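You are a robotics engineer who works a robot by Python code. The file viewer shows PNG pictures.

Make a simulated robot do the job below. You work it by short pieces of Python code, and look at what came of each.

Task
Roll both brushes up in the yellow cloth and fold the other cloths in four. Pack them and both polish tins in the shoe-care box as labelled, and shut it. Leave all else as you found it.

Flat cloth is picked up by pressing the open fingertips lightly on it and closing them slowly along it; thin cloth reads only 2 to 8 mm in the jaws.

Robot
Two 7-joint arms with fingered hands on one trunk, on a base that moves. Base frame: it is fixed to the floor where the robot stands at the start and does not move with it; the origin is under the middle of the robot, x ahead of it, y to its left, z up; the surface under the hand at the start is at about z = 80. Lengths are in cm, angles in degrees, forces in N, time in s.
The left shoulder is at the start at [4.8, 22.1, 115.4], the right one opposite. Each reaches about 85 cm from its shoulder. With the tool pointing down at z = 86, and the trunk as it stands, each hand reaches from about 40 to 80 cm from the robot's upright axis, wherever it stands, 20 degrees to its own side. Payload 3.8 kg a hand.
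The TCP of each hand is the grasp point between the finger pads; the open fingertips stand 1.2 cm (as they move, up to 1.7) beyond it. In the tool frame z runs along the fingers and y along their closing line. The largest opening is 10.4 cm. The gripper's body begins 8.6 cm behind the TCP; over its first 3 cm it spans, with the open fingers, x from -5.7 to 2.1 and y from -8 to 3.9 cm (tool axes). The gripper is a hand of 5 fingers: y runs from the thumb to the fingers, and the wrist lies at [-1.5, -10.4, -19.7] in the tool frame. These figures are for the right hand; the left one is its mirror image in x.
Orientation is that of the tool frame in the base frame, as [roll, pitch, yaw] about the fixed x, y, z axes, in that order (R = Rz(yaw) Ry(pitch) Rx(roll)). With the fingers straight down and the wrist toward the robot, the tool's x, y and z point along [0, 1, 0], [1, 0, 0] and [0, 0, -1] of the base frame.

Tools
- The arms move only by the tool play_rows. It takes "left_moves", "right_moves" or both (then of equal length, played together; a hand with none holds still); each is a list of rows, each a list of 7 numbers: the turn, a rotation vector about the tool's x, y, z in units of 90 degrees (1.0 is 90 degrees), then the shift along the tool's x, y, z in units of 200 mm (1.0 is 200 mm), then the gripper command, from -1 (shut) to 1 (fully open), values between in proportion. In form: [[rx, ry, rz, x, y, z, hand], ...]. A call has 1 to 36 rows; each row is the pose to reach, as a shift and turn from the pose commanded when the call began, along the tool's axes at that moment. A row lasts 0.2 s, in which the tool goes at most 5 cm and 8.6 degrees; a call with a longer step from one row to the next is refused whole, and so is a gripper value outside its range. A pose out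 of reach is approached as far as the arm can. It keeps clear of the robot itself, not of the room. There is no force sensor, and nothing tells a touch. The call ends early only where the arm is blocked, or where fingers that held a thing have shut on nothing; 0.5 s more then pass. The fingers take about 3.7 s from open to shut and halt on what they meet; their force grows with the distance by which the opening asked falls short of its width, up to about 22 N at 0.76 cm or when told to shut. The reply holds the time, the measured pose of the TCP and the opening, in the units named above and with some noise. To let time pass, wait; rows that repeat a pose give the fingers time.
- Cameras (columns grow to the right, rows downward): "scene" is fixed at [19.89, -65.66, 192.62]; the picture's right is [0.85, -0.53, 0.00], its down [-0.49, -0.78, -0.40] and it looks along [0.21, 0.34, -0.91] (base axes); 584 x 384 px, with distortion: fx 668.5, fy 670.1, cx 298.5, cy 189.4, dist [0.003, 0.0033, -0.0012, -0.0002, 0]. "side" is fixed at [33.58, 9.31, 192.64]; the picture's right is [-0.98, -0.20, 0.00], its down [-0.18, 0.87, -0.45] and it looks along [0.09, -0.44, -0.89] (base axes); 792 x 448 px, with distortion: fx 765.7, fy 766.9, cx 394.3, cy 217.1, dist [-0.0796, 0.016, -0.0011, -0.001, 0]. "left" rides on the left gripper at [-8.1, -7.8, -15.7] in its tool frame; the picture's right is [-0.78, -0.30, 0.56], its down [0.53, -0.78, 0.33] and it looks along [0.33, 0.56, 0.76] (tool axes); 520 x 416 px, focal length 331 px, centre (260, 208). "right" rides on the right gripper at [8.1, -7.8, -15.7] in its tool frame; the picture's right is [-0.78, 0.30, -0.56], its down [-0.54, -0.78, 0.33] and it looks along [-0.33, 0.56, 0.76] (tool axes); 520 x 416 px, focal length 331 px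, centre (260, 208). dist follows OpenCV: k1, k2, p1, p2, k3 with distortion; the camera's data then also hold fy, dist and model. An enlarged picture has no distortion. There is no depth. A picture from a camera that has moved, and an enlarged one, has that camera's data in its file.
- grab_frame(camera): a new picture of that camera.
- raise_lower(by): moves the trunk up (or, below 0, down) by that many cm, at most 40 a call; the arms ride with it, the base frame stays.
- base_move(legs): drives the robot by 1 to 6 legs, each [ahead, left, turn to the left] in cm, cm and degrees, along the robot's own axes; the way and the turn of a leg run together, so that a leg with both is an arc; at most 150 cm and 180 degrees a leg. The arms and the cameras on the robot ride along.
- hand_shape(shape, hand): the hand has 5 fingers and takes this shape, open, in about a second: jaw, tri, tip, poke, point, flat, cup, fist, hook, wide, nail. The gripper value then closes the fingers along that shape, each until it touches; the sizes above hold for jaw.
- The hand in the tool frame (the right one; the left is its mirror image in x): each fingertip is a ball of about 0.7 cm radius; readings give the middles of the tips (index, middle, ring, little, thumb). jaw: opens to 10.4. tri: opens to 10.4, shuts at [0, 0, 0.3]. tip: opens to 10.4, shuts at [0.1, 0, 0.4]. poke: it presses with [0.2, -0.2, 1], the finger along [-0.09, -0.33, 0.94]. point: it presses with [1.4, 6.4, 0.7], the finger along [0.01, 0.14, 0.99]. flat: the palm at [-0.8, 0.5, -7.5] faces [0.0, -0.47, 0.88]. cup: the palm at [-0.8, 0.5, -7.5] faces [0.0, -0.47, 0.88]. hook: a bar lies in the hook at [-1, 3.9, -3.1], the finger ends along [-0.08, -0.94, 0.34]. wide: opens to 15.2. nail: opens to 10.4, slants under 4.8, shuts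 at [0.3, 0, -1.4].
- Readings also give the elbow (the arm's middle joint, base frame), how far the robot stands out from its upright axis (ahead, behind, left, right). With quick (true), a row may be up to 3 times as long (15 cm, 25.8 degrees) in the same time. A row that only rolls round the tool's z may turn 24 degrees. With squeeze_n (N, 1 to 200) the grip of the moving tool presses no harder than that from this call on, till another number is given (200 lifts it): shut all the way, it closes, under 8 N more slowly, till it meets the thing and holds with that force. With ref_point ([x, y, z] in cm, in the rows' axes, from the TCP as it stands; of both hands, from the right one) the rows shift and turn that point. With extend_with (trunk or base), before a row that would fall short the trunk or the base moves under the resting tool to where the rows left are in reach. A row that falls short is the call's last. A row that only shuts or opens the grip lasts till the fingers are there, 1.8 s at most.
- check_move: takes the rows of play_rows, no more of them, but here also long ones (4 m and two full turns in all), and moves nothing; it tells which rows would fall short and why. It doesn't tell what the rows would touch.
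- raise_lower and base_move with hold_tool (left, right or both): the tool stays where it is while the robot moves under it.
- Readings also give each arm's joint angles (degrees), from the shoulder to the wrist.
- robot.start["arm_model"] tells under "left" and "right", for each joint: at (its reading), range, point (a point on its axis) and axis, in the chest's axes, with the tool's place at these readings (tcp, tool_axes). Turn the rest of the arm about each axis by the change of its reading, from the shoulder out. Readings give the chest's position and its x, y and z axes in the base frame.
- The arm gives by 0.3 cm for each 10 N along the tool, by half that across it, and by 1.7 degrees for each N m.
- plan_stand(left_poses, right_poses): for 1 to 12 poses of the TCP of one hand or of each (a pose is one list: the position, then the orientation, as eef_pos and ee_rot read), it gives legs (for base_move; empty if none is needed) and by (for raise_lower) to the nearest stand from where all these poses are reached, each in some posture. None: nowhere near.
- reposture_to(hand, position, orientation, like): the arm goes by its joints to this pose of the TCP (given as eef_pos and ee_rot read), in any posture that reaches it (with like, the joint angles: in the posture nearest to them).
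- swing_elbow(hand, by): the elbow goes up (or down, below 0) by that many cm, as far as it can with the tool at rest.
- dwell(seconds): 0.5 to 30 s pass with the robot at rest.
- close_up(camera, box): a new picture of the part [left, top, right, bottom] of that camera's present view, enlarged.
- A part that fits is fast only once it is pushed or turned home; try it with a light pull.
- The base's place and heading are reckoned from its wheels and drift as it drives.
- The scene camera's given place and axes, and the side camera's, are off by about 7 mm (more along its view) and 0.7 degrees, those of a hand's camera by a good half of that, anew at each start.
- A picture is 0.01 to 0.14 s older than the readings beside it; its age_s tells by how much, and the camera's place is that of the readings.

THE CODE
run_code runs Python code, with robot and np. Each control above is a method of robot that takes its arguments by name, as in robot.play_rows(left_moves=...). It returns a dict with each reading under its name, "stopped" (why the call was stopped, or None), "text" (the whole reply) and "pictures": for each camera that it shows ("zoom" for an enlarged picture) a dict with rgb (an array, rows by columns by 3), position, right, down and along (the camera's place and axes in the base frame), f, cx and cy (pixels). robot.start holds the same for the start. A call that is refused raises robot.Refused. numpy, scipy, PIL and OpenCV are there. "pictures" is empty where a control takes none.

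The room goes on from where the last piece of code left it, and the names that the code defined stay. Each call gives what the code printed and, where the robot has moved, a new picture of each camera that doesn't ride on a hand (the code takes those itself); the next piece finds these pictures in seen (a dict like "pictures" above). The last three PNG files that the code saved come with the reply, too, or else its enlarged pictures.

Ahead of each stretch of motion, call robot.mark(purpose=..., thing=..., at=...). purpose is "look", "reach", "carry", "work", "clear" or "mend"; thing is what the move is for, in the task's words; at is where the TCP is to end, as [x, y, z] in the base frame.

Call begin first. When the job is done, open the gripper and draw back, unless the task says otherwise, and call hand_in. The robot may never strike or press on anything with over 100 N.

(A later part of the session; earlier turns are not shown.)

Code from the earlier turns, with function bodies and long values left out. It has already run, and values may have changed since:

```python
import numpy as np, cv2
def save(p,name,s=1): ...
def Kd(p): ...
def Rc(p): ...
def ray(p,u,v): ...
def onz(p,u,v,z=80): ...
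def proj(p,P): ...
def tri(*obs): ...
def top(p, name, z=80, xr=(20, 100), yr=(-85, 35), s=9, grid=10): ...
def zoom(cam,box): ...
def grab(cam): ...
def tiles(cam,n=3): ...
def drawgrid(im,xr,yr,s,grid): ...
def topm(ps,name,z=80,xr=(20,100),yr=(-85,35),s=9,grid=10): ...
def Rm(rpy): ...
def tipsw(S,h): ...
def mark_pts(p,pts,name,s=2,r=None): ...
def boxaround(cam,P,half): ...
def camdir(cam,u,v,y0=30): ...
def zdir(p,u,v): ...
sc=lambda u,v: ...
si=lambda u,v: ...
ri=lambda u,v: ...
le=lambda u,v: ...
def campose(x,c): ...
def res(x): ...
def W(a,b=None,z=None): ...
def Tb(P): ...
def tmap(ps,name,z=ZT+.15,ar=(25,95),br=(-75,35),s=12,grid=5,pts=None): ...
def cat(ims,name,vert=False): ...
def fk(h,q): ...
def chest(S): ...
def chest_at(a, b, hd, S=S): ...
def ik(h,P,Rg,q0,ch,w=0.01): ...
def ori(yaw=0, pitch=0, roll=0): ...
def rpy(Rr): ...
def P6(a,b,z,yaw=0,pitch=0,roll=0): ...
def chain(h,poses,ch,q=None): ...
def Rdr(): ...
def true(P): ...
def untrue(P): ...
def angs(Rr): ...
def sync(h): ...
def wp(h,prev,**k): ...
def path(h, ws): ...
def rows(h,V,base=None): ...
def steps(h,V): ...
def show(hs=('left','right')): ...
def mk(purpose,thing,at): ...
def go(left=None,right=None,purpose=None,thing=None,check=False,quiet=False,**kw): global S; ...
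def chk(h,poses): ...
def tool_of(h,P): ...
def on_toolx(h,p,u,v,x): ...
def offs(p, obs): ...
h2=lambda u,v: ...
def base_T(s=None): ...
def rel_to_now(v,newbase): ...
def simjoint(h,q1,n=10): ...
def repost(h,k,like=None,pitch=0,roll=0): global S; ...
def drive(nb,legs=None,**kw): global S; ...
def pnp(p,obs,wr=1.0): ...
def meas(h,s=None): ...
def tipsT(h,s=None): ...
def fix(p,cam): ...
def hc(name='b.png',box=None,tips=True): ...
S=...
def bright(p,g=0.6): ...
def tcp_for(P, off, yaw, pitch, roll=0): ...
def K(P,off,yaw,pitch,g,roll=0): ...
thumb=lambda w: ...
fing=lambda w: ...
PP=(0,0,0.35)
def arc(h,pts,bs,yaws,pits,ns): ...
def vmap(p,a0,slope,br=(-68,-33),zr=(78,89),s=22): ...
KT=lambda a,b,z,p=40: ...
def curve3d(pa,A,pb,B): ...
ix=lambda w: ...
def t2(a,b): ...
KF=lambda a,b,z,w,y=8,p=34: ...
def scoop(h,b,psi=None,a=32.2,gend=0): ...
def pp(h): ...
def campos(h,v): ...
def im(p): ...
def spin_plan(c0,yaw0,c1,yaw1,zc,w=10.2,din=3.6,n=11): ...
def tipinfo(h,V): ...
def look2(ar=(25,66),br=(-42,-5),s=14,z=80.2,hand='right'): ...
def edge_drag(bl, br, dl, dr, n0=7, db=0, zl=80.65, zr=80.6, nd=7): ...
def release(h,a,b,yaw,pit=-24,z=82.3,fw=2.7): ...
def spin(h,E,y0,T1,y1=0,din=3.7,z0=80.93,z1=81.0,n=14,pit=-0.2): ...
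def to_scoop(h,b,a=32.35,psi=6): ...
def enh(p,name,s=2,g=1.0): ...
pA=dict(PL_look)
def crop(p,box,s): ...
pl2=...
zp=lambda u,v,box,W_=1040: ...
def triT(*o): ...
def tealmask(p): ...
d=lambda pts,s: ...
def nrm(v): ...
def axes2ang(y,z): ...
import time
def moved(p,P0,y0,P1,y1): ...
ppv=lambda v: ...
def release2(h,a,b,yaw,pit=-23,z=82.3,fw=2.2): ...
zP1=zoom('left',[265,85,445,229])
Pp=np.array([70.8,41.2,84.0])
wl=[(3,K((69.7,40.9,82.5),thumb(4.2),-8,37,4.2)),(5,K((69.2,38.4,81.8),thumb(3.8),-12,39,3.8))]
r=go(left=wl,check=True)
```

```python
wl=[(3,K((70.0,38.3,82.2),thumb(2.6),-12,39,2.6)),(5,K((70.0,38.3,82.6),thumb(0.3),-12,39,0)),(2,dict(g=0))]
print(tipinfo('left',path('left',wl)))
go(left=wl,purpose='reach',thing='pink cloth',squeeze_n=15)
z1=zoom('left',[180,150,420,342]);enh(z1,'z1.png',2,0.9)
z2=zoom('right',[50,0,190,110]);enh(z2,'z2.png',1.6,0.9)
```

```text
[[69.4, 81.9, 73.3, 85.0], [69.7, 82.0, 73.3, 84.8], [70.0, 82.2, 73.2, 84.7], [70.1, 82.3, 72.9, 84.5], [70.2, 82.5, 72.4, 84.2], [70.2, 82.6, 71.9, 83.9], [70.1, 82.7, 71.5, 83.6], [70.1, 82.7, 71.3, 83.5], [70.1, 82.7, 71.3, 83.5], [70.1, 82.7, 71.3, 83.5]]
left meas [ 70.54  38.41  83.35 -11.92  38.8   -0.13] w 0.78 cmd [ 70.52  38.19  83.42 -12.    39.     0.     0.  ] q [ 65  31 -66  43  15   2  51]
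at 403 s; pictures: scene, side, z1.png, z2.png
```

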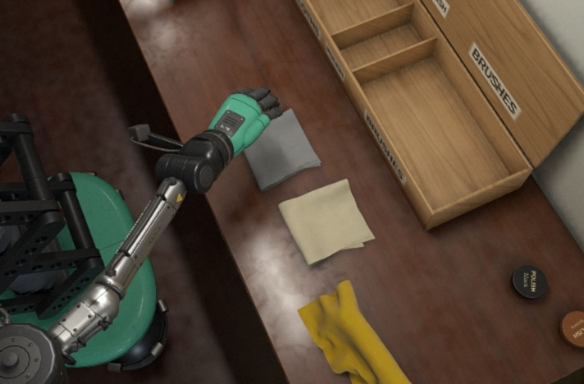

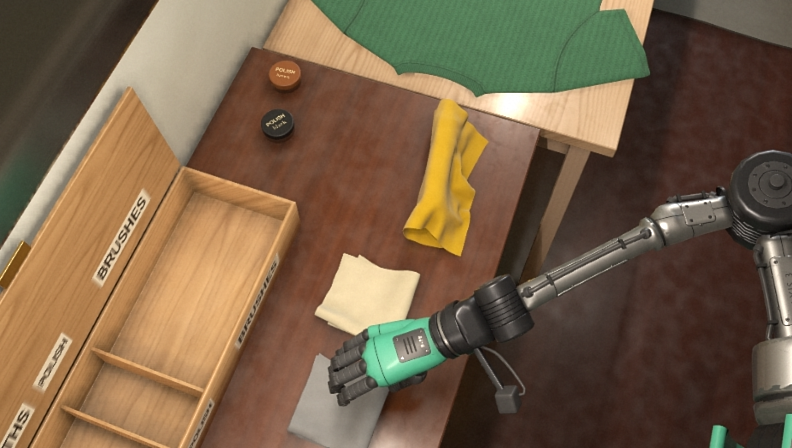

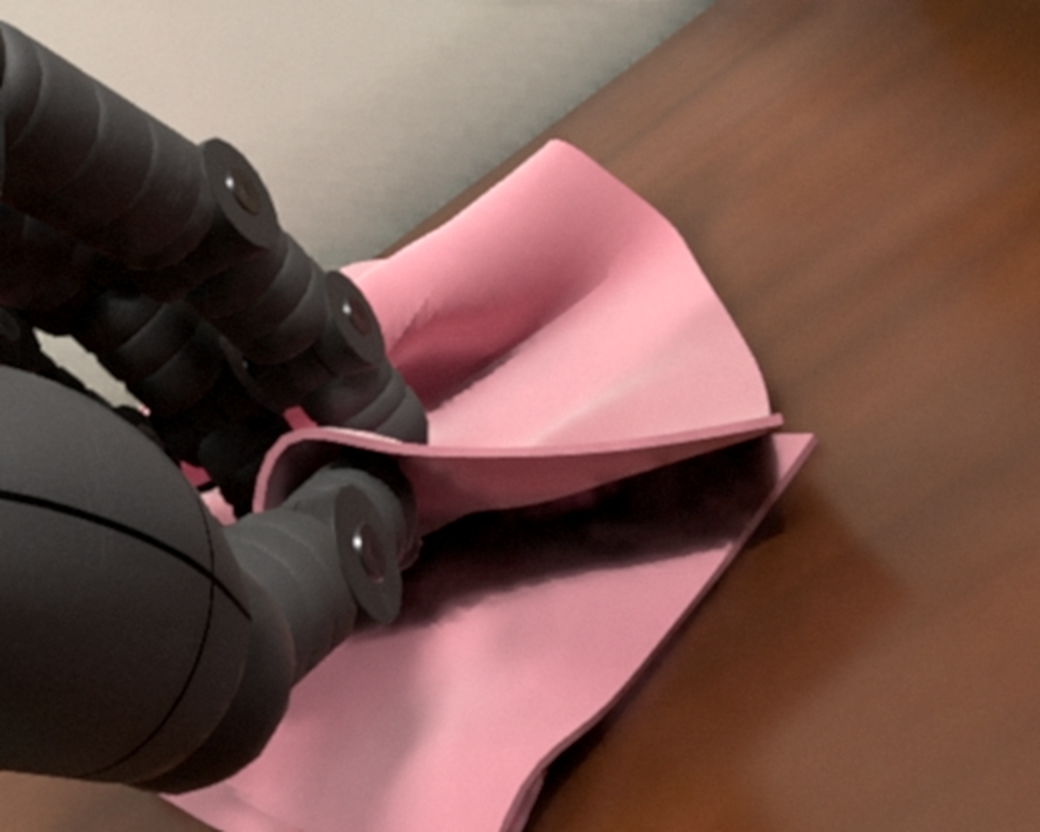

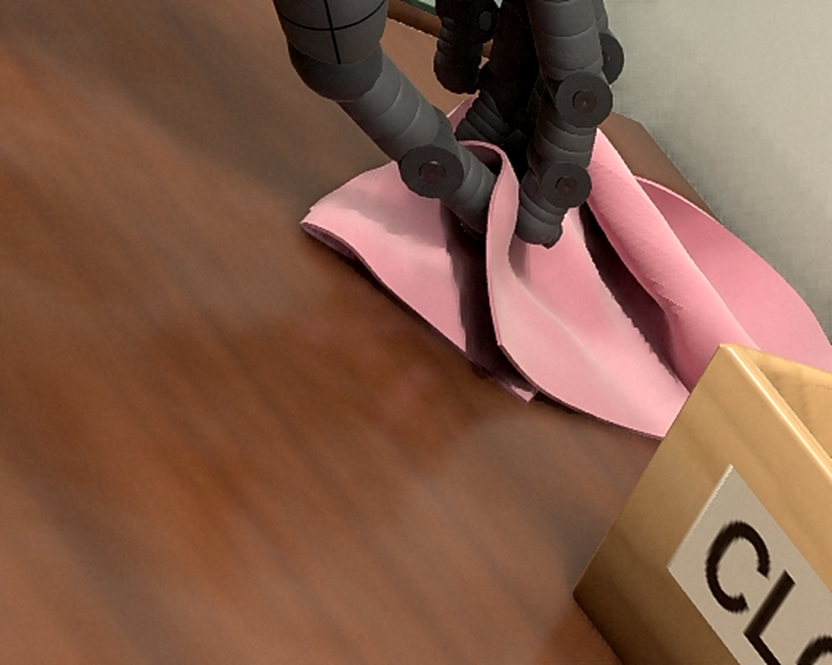

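```python
wl=[(5,dict(a=70,b=38,z=97,pitch=36)),(7,dict(a=63,b=32,z=117,yaw=-15,pitch=30)),(8,dict(a=52,b=15,z=115,yaw=-20,pitch=25))]
wr=[(20,dict(a=43,b=-9,z=106,yaw=42,pitch=45,g=4))]
r=go(left=wl,right=wr,check=True)
chain('right',[tuple(float(x) for x in v[:6].round(0)) for v in path('right',wr)[4::5]],chest(S))
chain('left',[tuple(float(x) for x in v[:6].round(0)) for v in path('left',wl)[1::3]],chest(S))
```

```text
20 {'left': (np.float64(3.99), np.float64(1.07)), 'right': (np.float64(0.75), np.float64(1.5))} every row is in reach
left fingertips at the last pose, as now bent (base frame): [[54.6, 6.1, 115.1], [55.0, 7.8, 115.0], [55.7, 9.3, 115.1], [56.1, 10.9, 116.3], [53.7, 7.1, 114.9]]
right fingertips at the last pose, as now bent (base frame): [[43.0, -13.4, 108.0], [43.9, -14.8, 108.0], [44.8, -16.3, 108.3], [44.9, -17.8, 109.3], [38.9, -17.0, 102.8]]
r (44.0, -8.0, 96.0, 36.0, 27.0, 0.0) [ 115.   80. -120.  123.   62.  -15.   26.] 0.01 [  5. -39. 116.]
r (44.0, -8.0, 100.0, 38.0, 34.0, 0.0) [ 119.   83. -120.  124.   73.  -10.   14.] 0.06 [  3. -40. 116.]
r (43.0, -9.0, 104.0, 41.0, 40.0, 0.0) [ 119.   89. -117.  125.  114.  -10.  -28.] 0.21 [  0. -40. 115.]
r (43.0, -9.0, 106.0, 42.0, 45.0, 0.0) [ 121.   90. -118.  125.  145.   -9.  -58.] 0.17 [ -1. -40. 115.]
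l (70.0, 38.0, 88.0, -12.0, 38.0, 0.0) [ 70.  40. -73.  57.  21.  -4.  53.] 0.02 [ 19.  50. 105.]
l (70.0, 38.0, 97.0, -12.0, 36.0, 0.0) [ 89.  46. -90.  65.  44. -11.  45.] 0.07 [ 19.  52. 112.]
l (68.0, 36.0, 108.0, -13.0, 33.0, 0.0) [101.  49. -89.  74.  65. -27.  28.] 0.03 [ 18.  53. 117.]
l (64.0, 33.0, 116.0, -14.0, 31.0, 0.0) [109.  51. -87.  82.  68. -40.  29.] 0.01 [ 17.  54. 120.]
l (60.0, 28.0, 117.0, -16.0, 29.0, 0.0) [112.  51. -86.  91.  65. -46.  37.] 0.01 [ 17.  54. 121.]
l (56.0, 21.0, 116.0, -18.0, 26.0, 0.0) [113.  47. -87.  99.  62. -53.  46.] 0.01 [ 18.  52. 121.]
l (52.0, 15.0, 115.0, -20.0, 25.0, 0.0) [114.  42. -87. 105.  58. -58.  55.] 0.01 [ 20.  50. 122.]
at 403 s; pictures: scene, side
```

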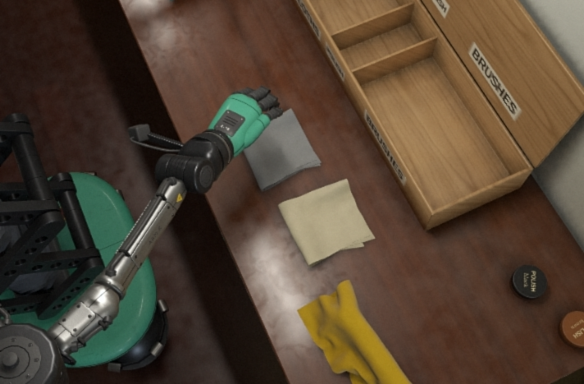

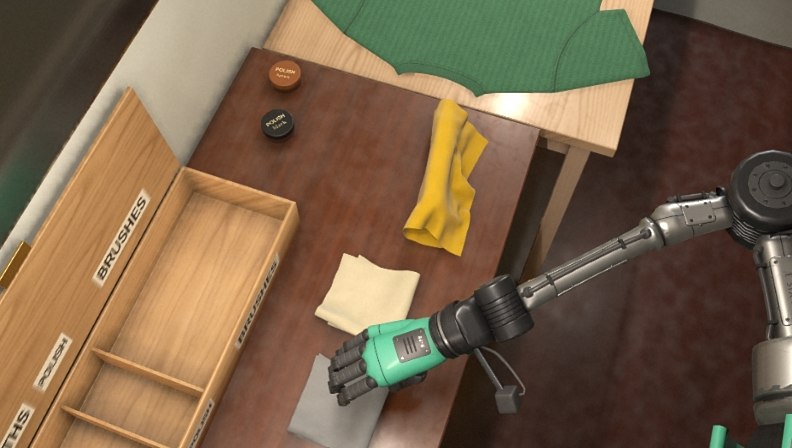

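```python
wl=[(5,dict(a=70,b=38,z=98,pitch=36)),(7,dict(a=65,b=34,z=119,yaw=-15,pitch=30)),(9,dict(a=52,b=16,z=116,yaw=-20,pitch=22))]
wr=[(21,dict(a=45,b=-7,z=106,yaw=35,pitch=22,g=4))]
r=go(left=wl,right=wr,check=True)
if 'every row' in r['text']:
    go(left=wl,right=wr,purpose='work',thing='pink cloth')
```

```text
21 {'left': (np.float64(4.07), np.float64(1.19)), 'right': (np.float64(0.72), np.float64(0.0))} every row is in reach
left fingertips at the last pose, as now bent (base frame): [[54.7, 7.1, 116.0], [55.2, 8.8, 116.0], [55.8, 10.2, 116.1], [56.3, 11.8, 117.3], [53.8, 8.1, 115.9]]
right fingertips at the last pose, as now bent (base frame): [[46.0, -11.6, 106.7], [46.8, -13.1, 106.7], [47.6, -14.6, 107.0], [48.0, -16.0, 108.3], [40.1, -15.4, 103.9]]
left meas [ 51.99  16.2  116.07 -20.    21.9   -0.  ] w 0.72 cmd [ 52.  16. 116. -20.  22.   0.   0.] q [ 139   36 -115  101   74  -44   59]
right meas [ 45.01  -6.9  106.04  35.14  22.    -0.11] w 4.02 cmd [ 45.  -7. 106.  35.  22.   0.   4.] q [ 126   78 -112  121   87  -33   13]
at 408 s; pictures: scene, side
```

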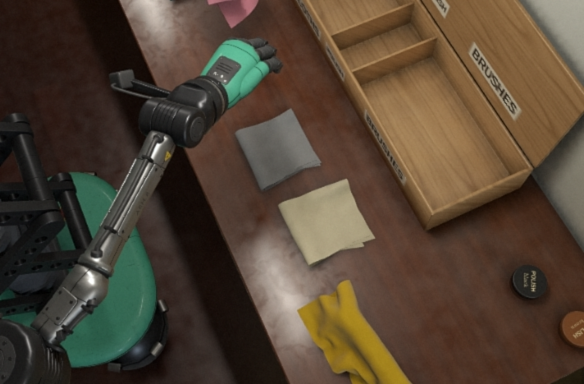

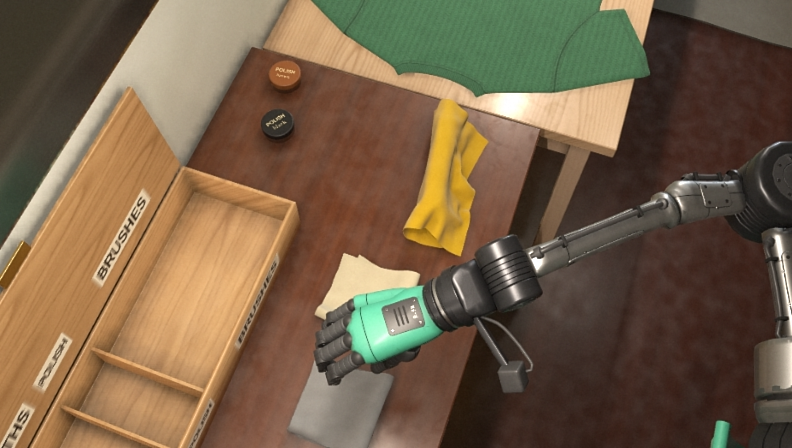

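```python
time.sleep(1.5)
hc('hc.png'); pr=grab('right');enh(pr,'right.png',2,0.8);pl=grab('left');enh(pl,'left.png',2,0.8)
```

```text
at 412 s; pictures: hc.png, right.png, left.png
```

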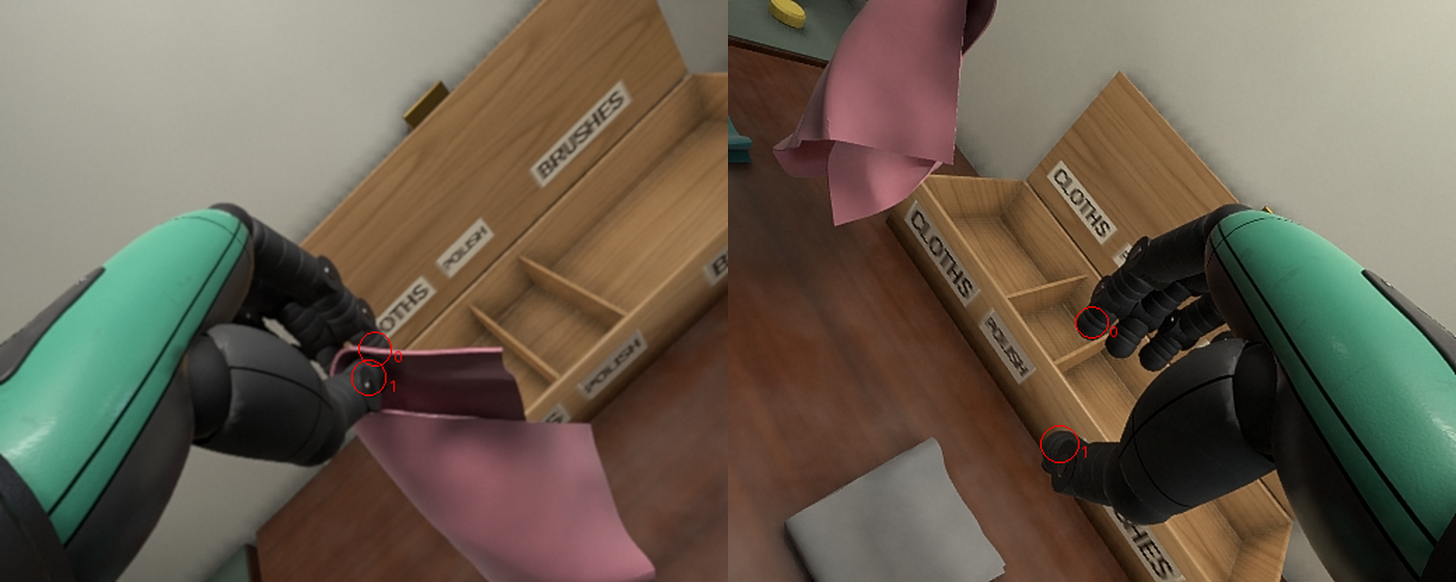

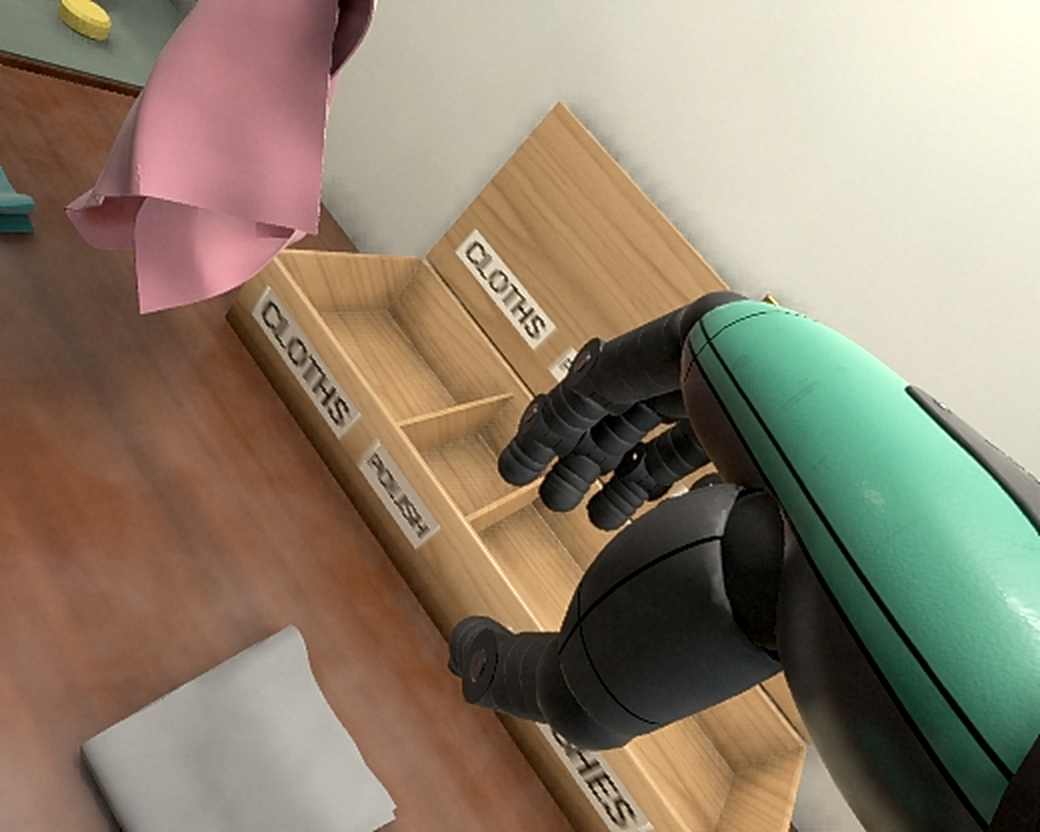

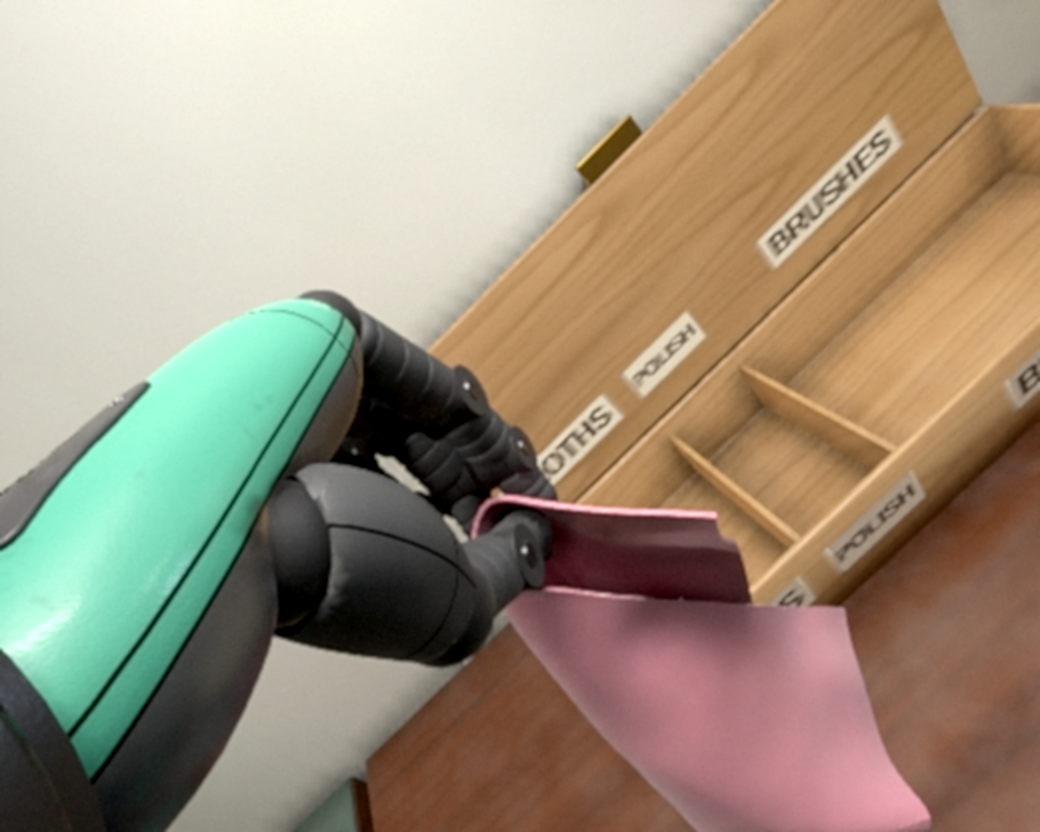

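```python
pr=grab('right');pl=grab('left');z2=zoom('scene',[170,0,300,60]);enh(z2,'z2.png',1.6,0.8)
zr=zoom('right',[20,0,230,170]);enh(zr,'z1.png',2,0.8)
zl=zoom('left',[240,220,490,416]);enh(zl,'z3.png',2,0.8)
print('B',triT((pr,*h2(317,232)),(pl,*h2(843,607))))
_=curve3d(pr,[h2(*q) for q in [(321,180),(325,130),(330,70),(338,10)]],pl,[h2(*q) for q in [(843,607),(760,605),(680,599),(600,591),(540,588)]])
_=curve3d(pr,[h2(*q) for q in [(280,226),(230,214),(180,203),(140,195)]],pl,[h2(*q) for q in [(843,607),(860,680),(880,750),(905,790),(930,820)]])
```

```text
B (array([ 52.8,  10.3, 101.6]), [0.04, 0.04])
(160.25, 89.75) [ 52.  11. 104.] [0.0, 0.0] [411. 303.]
(162.25, 64.75) [ 51.6  11.9 105.8] [0.0, 0.0] [395. 303.]
(164.75, 34.75) [ 51.2  12.8 107.9] [0.0, 0.0] [376. 302.]
(168.75, 4.75) [ 51.1  13.8 109.8] [0.0, 0.0] [353. 300.]
(139.75, 112.75) [ 51.6  11.3 100.9] [0.01, 0.01] [427. 326.]
(114.75, 106.75) [ 50.   12.5 100.3] [0.02, 0.02] [434. 356.]
(89.75, 101.25) [48.3 13.4 99.9] [0.01, 0.01] [446. 385.]
(69.75, 97.25) [46.6 13.7 99.9] [0.0, 0.0] [463. 407.]
at 413 s; pictures: z2.png, z1.png, z3.png
```

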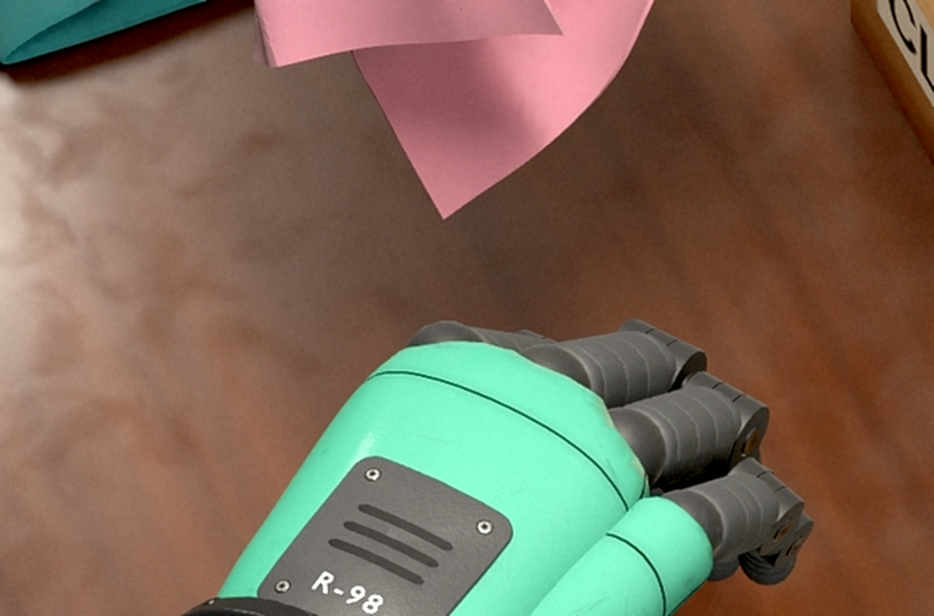

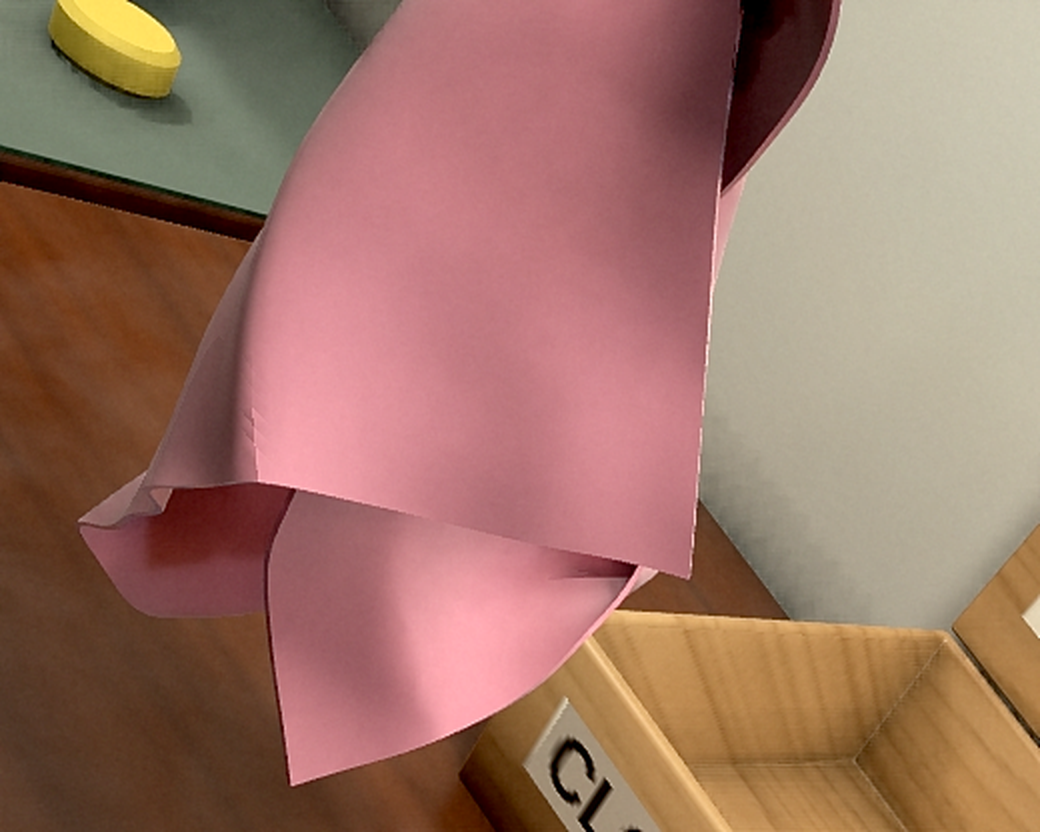

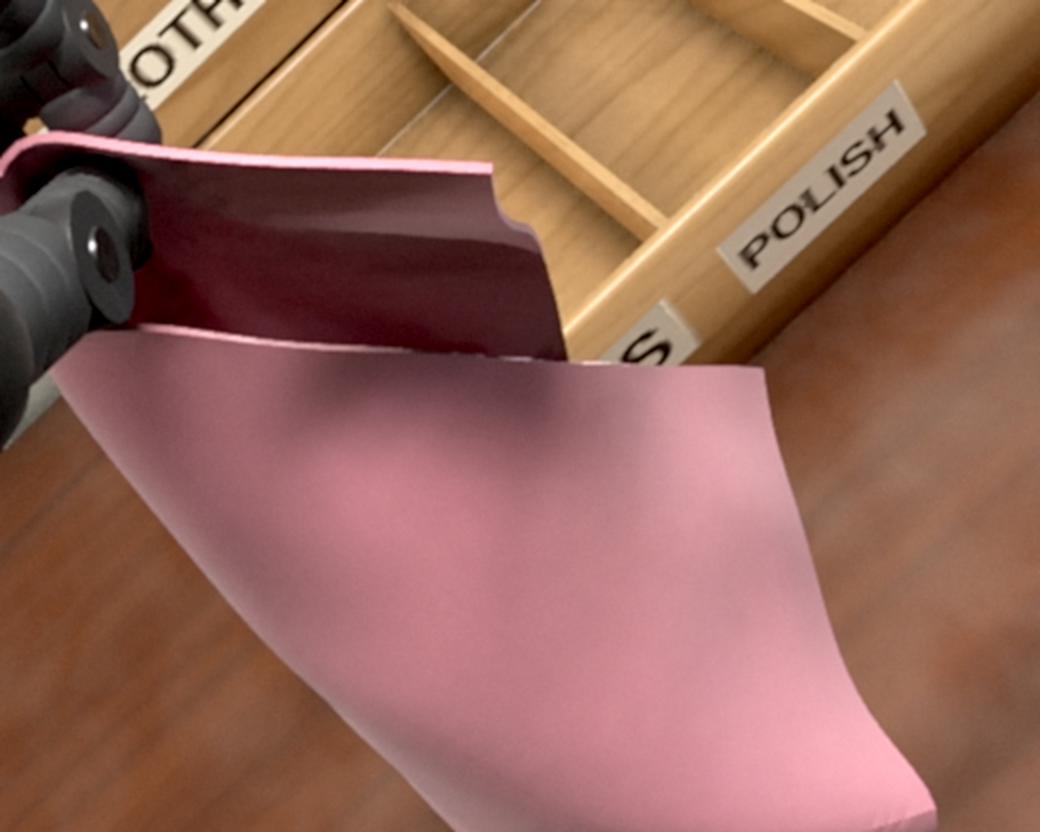

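```python
print('D',triT((zr,*d([(290,785)],2)[0]),(z2,*d([(444,218)],1.6)[0])))
print('B',triT((zr,*d([(690,578)],2)[0]),(z2,*d([(563,35)],1.6)[0])))
Ea=curve3d(zr,d([(360,765),(440,738),(510,702),(575,650),(630,592)],2),z2,d([(444,218),(500,182),(560,135),(610,85),(635,45),(655,0)],1.6))
Eb=curve3d(zr,d([(283,720),(274,650),(268,570),(280,520)],2),z2,d([(444,218),(415,165),(380,100),(355,52)],1.6))
```

```text
D (array([50.1, 13.5, 92.2]), [0.1, 0.1])
B (array([ 52.7,  10.1, 101.6]), [0.06, 0.06])
(179.75, 382.25) [49.5 11.5 95. ] [0.02, 0.02] [277. 136.]
(219.75, 368.75) [51.6 12.1 95. ] [0.0, 0.0] [320. 107.]
(254.75, 350.75) [54.  13.2 94.8] [0.0, 0.0] [365.  69.]
(287.25, 324.75) [55.9 14.  95.6] [0.01, 0.01] [398.  24.]
(314.75, 295.75) [56.2 13.7 97.5] [0.19, 0.19] [409.  -0.]
(141.25, 359.75) [49.8 14.1 93.4] [0.01, 0.01] [264. 111.]
(136.75, 324.75) [49.5 14.8 94.7] [0.0, 0.0] [247.  81.]
(133.75, 284.75) [49.2 15.5 96.2] [0.01, 0.01] [230.  47.]
(139.75, 259.75) [48.9 15.3 97.5] [0.07, 0.07] [222.  32.]
at 413 s; pictures: none, as the robot has not moved
```

```python
A=(-4,-3,64); zt=Tb(ori(*A)[:,2]); P=np.array([48.0+2,15.0,100.8-3])
wl=[(12,dict(a=54,b=16,z=111,yaw=-75,pitch=22))]
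wr=[(16,K(P-7*zt,PP,A[0],A[1],4.0,A[2]))]
r=go(left=wl,right=wr,check=True)
r2=go(left=wl,right=wr+[(5,K(P,PP,A[0],A[1],4.0,A[2]))],check=True)
chain('right',[tuple(float(x) for x in v[:6].round(0)) for v in path('right',wr)[3::4]],chest(S))
chain('left',[tuple(float(x) for x in v[:6].round(0)) for v in path('left',wl)[3::4]],chest(S))
```

```text
16 {'left': (np.float64(0.56), np.float64(5.7)), 'right': (np.float64(1.31), np.float64(5.78))} every row is in reach
left fingertips at the last pose, as now bent (base frame): [[55.5, 6.7, 111.0], [57.1, 7.2, 111.0], [58.7, 7.7, 111.0], [60.2, 8.2, 112.3], [55.8, 8.0, 110.9]]
right fingertips at the last pose, as now bent (base frame): [[52.5, 1.0, 100.9], [52.3, 0.3, 99.3], [52.1, -0.8, 98.1], [51.9, -2.6, 97.2], [47.0, 1.7, 100.7]]
21 {'left': (np.float64(0.56), np.float64(5.7)), 'right': (np.float64(1.66), np.float64(6.12))} every row is in reach
left fingertips at the last pose, as now bent (base frame): [[55.5, 6.7, 111.0], [57.1, 7.2, 111.0], [58.7, 7.7, 111.0], [60.2, 8.2, 112.3], [55.8, 8.0, 110.9]]
right fingertips at the last pose, as now bent (base frame): [[53.6, 7.2, 97.8], [53.4, 6.5, 96.3], [53.2, 5.4, 95.0], [53.0, 3.7, 94.1], [48.1, 7.9, 97.6]]
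r (46.0, -4.0, 105.0, 27.0, 17.0, 13.0) [ 124.   68. -112.  114.   93.  -33.   24.] 0.01 [  9. -37. 120.]
r (47.0, 1.0, 104.0, 16.0, 10.0, 32.0) [ 119.   60. -111.  108.  101.  -29.   37.] 0.01 [ 13. -35. 120.]
r (49.0, 5.0, 102.0, 4.0, 2.0, 51.0) [ 114.   55. -114.  105.  103.  -17.   55.] 0.02 [ 15. -33. 119.]
r (50.0, 8.0, 101.0, -4.0, -3.0, 64.0) [ 125.   44. -135.  105.  124.    6.   58.] 0.07 [ 18. -30. 124.]
l (53.0, 16.0, 115.0, -36.0, 22.0, 0.0) [ 130.   43. -108.   97.   92.  -36.   26.] 0.04 [ 17.  51. 127.]
l (53.0, 16.0, 112.0, -59.0, 22.0, 0.0) [110.  43. -89.  85. 119. -44. -24.] 0.05 [ 20.  51. 120.]
l (54.0, 16.0, 111.0, -75.0, 22.0, 0.0) [102.  35. -80.  67. 131. -60. -50.] 0.03 [ 22.  47. 118.]
at 413 s; pictures: scene, side
```

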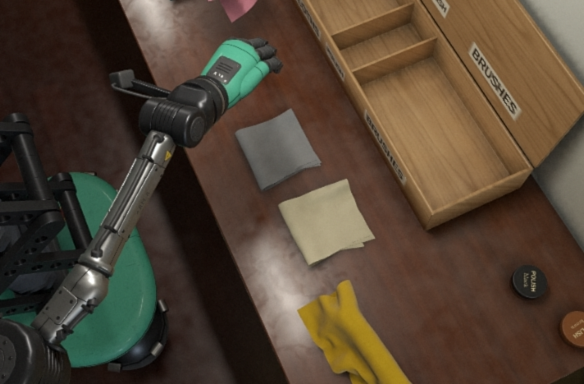

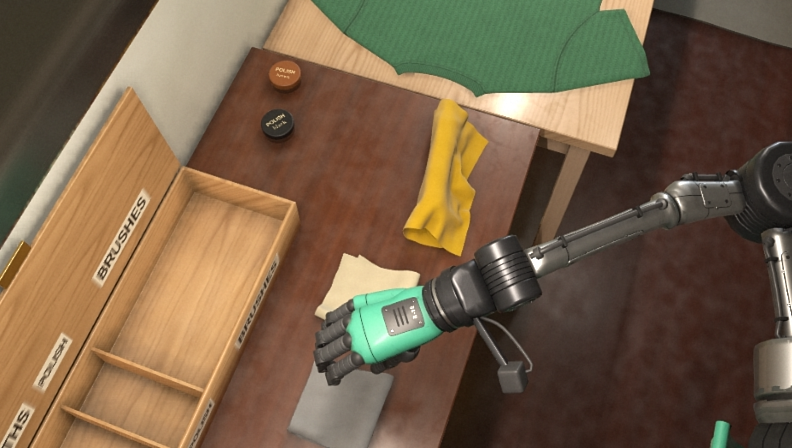

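```python
A=(-2,-10,56); zt=Tb(ori(*A)[:,2])
wr=[(16,K(P-7*zt,PP,A[0],A[1],4.0,A[2]))]
r=go(left=wl,right=wr,check=True)
if 'every row' in r['text']: go(left=wl,right=wr,purpose='reach',thing='pink cloth')
```

```text
16 {'left': (np.float64(0.56), np.float64(5.7)), 'right': (np.float64(1.35), np.float64(5.61))} every row is in reach
left fingertips at the last pose, as now bent (base frame): [[55.5, 6.7, 111.0], [57.1, 7.2, 111.0], [58.7, 7.7, 111.0], [60.2, 8.2, 112.3], [55.8, 8.0, 110.9]]
right fingertips at the last pose, as now bent (base frame): [[53.4, 1.5, 101.3], [53.0, 0.6, 99.9], [52.7, -0.6, 98.8], [52.5, -2.5, 98.1], [47.9, 2.0, 101.8]]
left meas [ 54.01  16.28 111.04 -74.86  22.    -0.11] w 0.72 cmd [ 54.  16. 111. -75.  22.   0.   0.] q [105  33 -84  65 134 -59 -51]
right meas [ 50.44   9.08 101.85  -1.9  -10.12  56.  ] w 4.02 cmd [ 50.5    8.89 101.85  -2.   -10.    56.     4.  ] q [ 117   48 -119  101  107  -18   70]
at 417 s; pictures: scene, side
```

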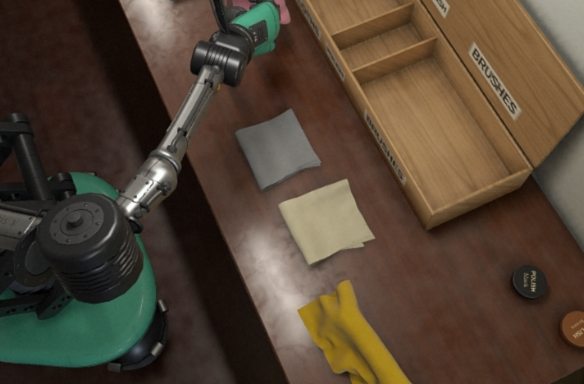

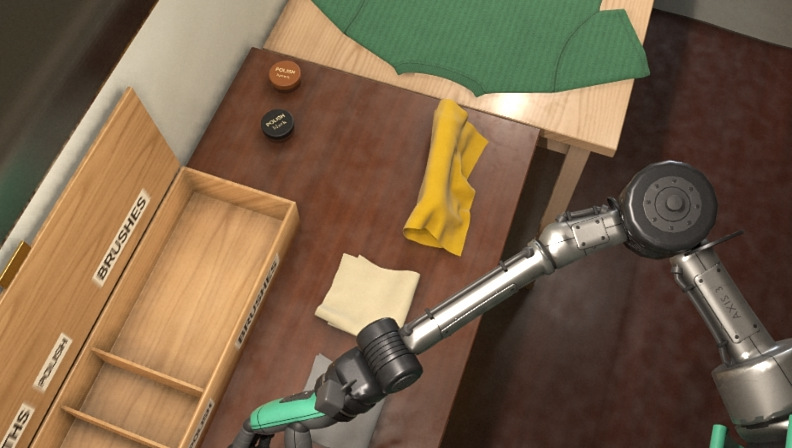

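```python
time.sleep(1.5)
pr=grab('right');pl=grab('left');enh(pr,'right.png',2,0.8);enh(pl,'left.png',2,0.8);z2=zoom('scene',[170,0,300,80]);enh(z2,'z2.png',1.6,0.8)
```

```text
at 417 s; pictures: right.png, left.png, z2.png
```

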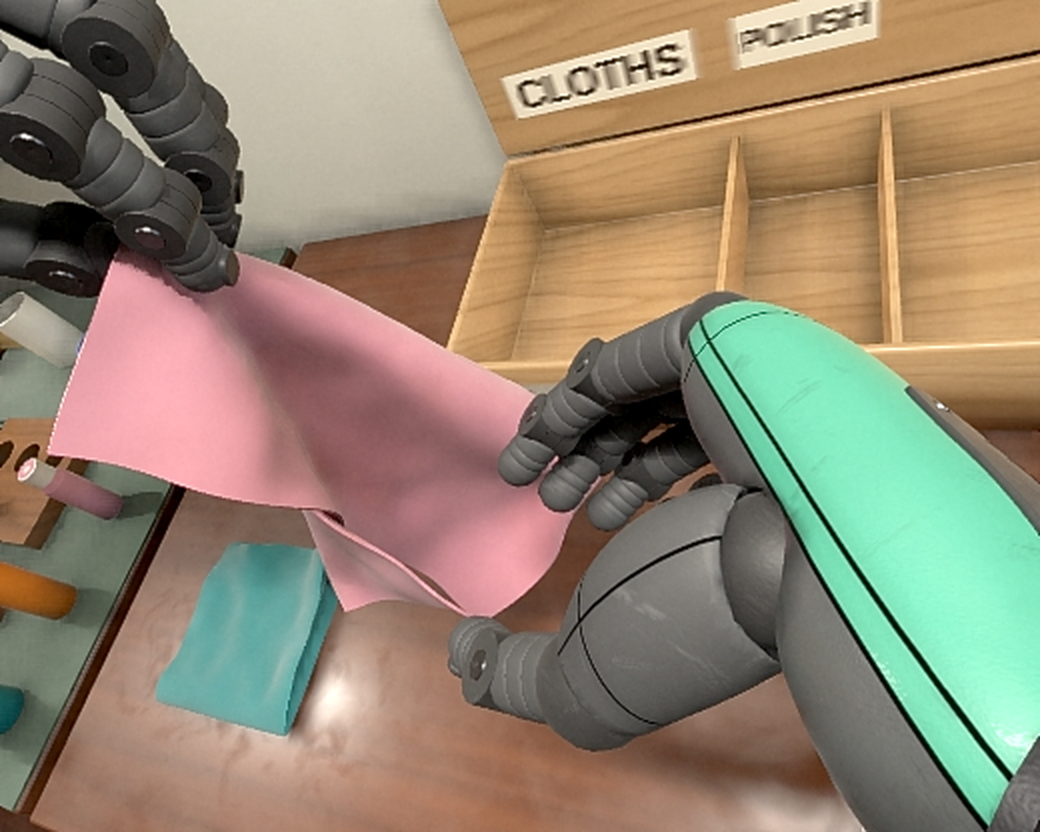

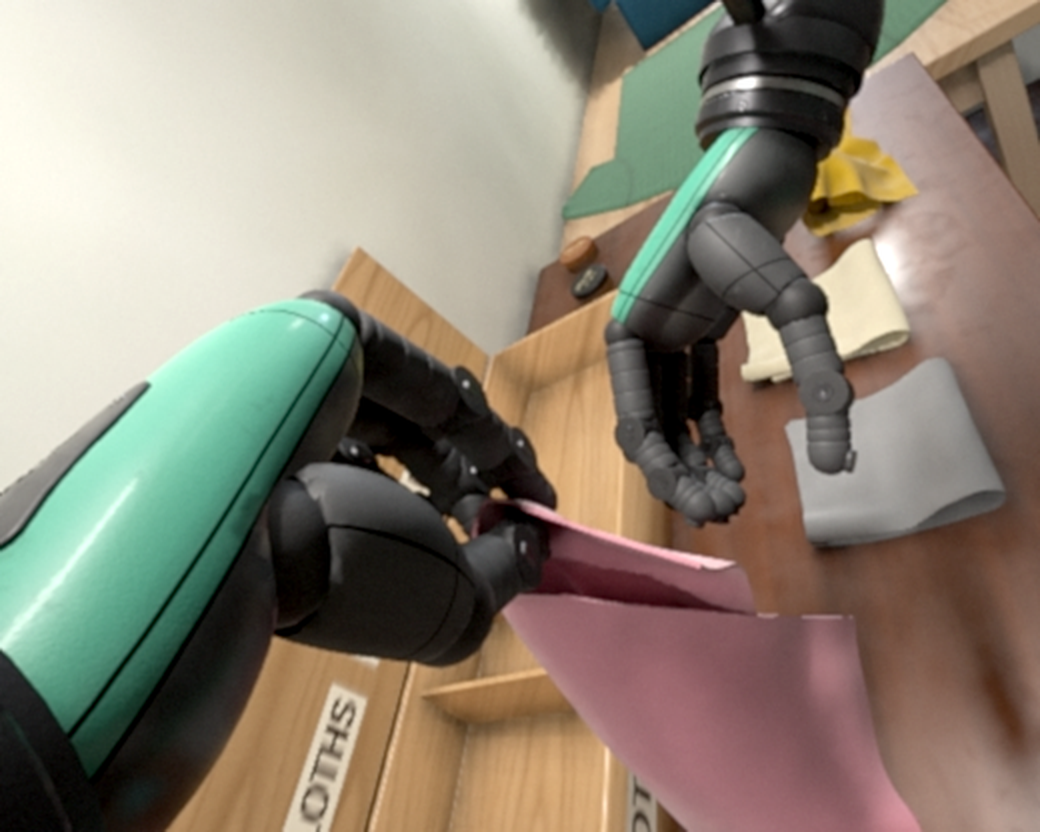

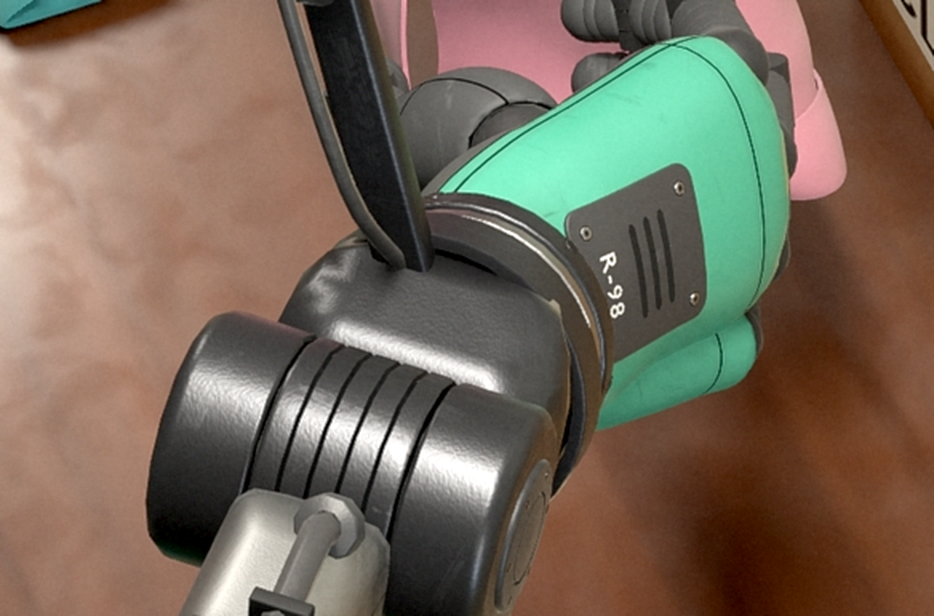

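```python
zr=zoom('right',[130,210,310,354]);enh(zr,'z1.png',2,0.9)
pl=grab('left')
print('B',triT((pr,*h2(470,615)),(pl,*h2(853,617))))
print('A',triT((pr,*h2(50,455)),(pl,*h2(700,567))))
_=curve3d(pl,[h2(*q) for q in [(820,617),(790,616),(755,614)]],pr,[h2(*q) for q in [(470,615),(420,585),(380,555),(340,525),(305,510)]])
_=curve3d(pl,[h2(*q) for q in [(735,567),(745,585),(753,608)]],pr,[h2(*q) for q in [(50,455),(120,462),(200,490),(270,505),(330,512)]])
_=curve3d(pl,[h2(*q) for q in [(860,680),(872,740),(885,785)]],pr,[h2(*q) for q in [(470,615),(430,605),(385,600),(345,610)]])
```

```text
B (array([49.2, 12.8, 96.8]), [0.05, 0.05])
A (array([ 49.2,  17.8, 109.9]), [0.01, 0.01])
(409.75, 308.25) [49.7 14.  99.6] [0.0, 0.0] [203. 287.]
(394.75, 307.75) [ 50.1  14.7 101.4] [0.0, 0.0] [182. 272.]
(377.25, 306.75) [ 50.4  15.6 103.5] [0.05, 0.05] [152. 255.]
(367.25, 283.25) [ 49.6  16.  106.9] [0.0, 0.0] [101. 245.]
(372.25, 292.25) [ 49.8  15.9 105.7] [0.0, 0.0] [122. 249.]
(376.25, 303.75) [ 50.1  16.  104.6] [0.0, 0.0] [135. 252.]
(429.75, 339.75) [49.1 15.7 98. ] [0.07, 0.07] [192. 300.]
(435.75, 369.75) [49.6 17.1 96.2] [0.14, 0.14] [192. 300.]
(442.25, 392.25) [49.8 18.1 94.7] [0.14, 0.14] [192. 300.]
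at 417 s; pictures: z1.png
```

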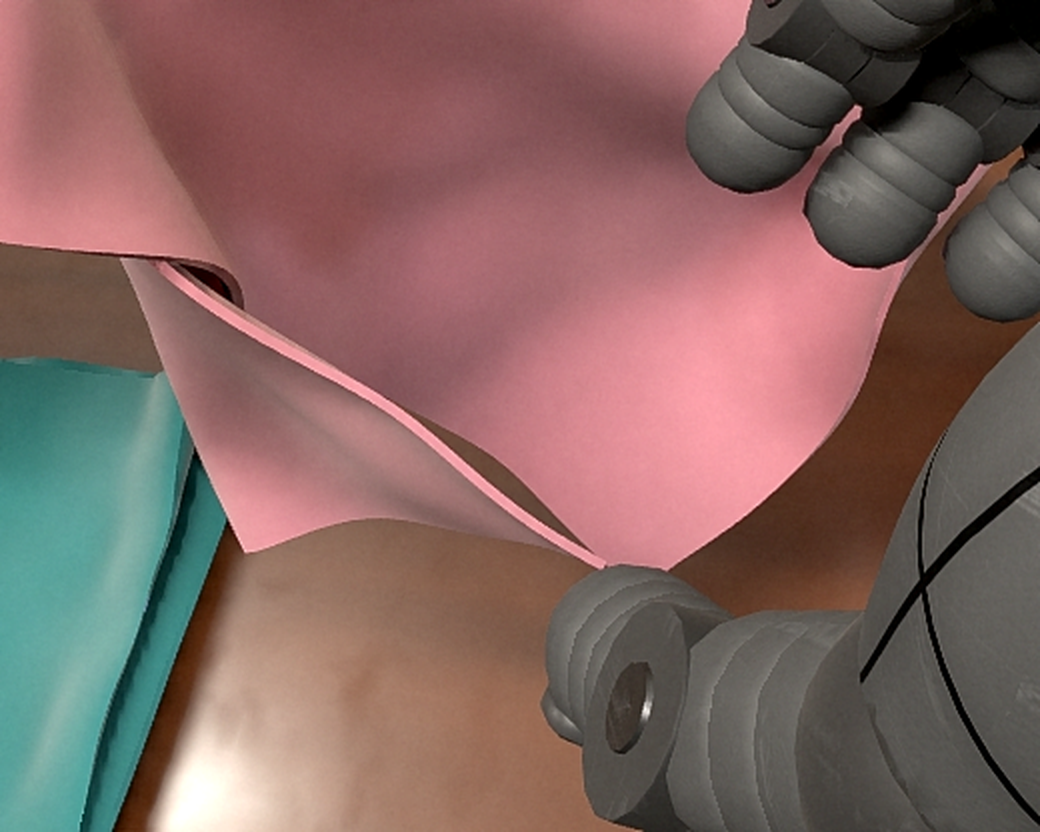

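```python
A=(-12,-8,57); P=np.array([49.6,15.2,97.7]); zt=Tb(ori(*A)[:,2])
wr=[(3,K(P-3.2*zt+np.array([0.4,0,0]),PP,A[0],A[1],3.0,A[2])),(4,K(P,PP,A[0],A[1],2.8,A[2]))]
r=go(right=wr,check=True)
if 'every row' in r['text']:
    go(right=wr,purpose='reach',thing='pink cloth')
    zr=zoom('right',[150,190,330,334]);enh(zr,'z1.png',2,0.9); zl=zoom('left',[330,230,510,374]);enh(zl,'z3.png',2,0.9)
```

```text
7 {'right': (np.float64(1.68), np.float64(4.81))} every row is in reach
right fingertips at the last pose, as now bent (base frame): [[53.2, 7.1, 97.4], [52.7, 6.3, 96.0], [52.2, 5.2, 94.9], [51.7, 3.4, 94.2], [47.8, 8.5, 97.7]]
right meas [ 49.59  15.1   97.91 -11.8   -8.12  57.08] w 3.0 cmd [ 49.56  14.91  97.89 -12.    -8.    57.     2.8 ] q [ 105   42 -110  107   39  -27  137]
at 419 s; pictures: scene, side, z1.png, z3.png
```

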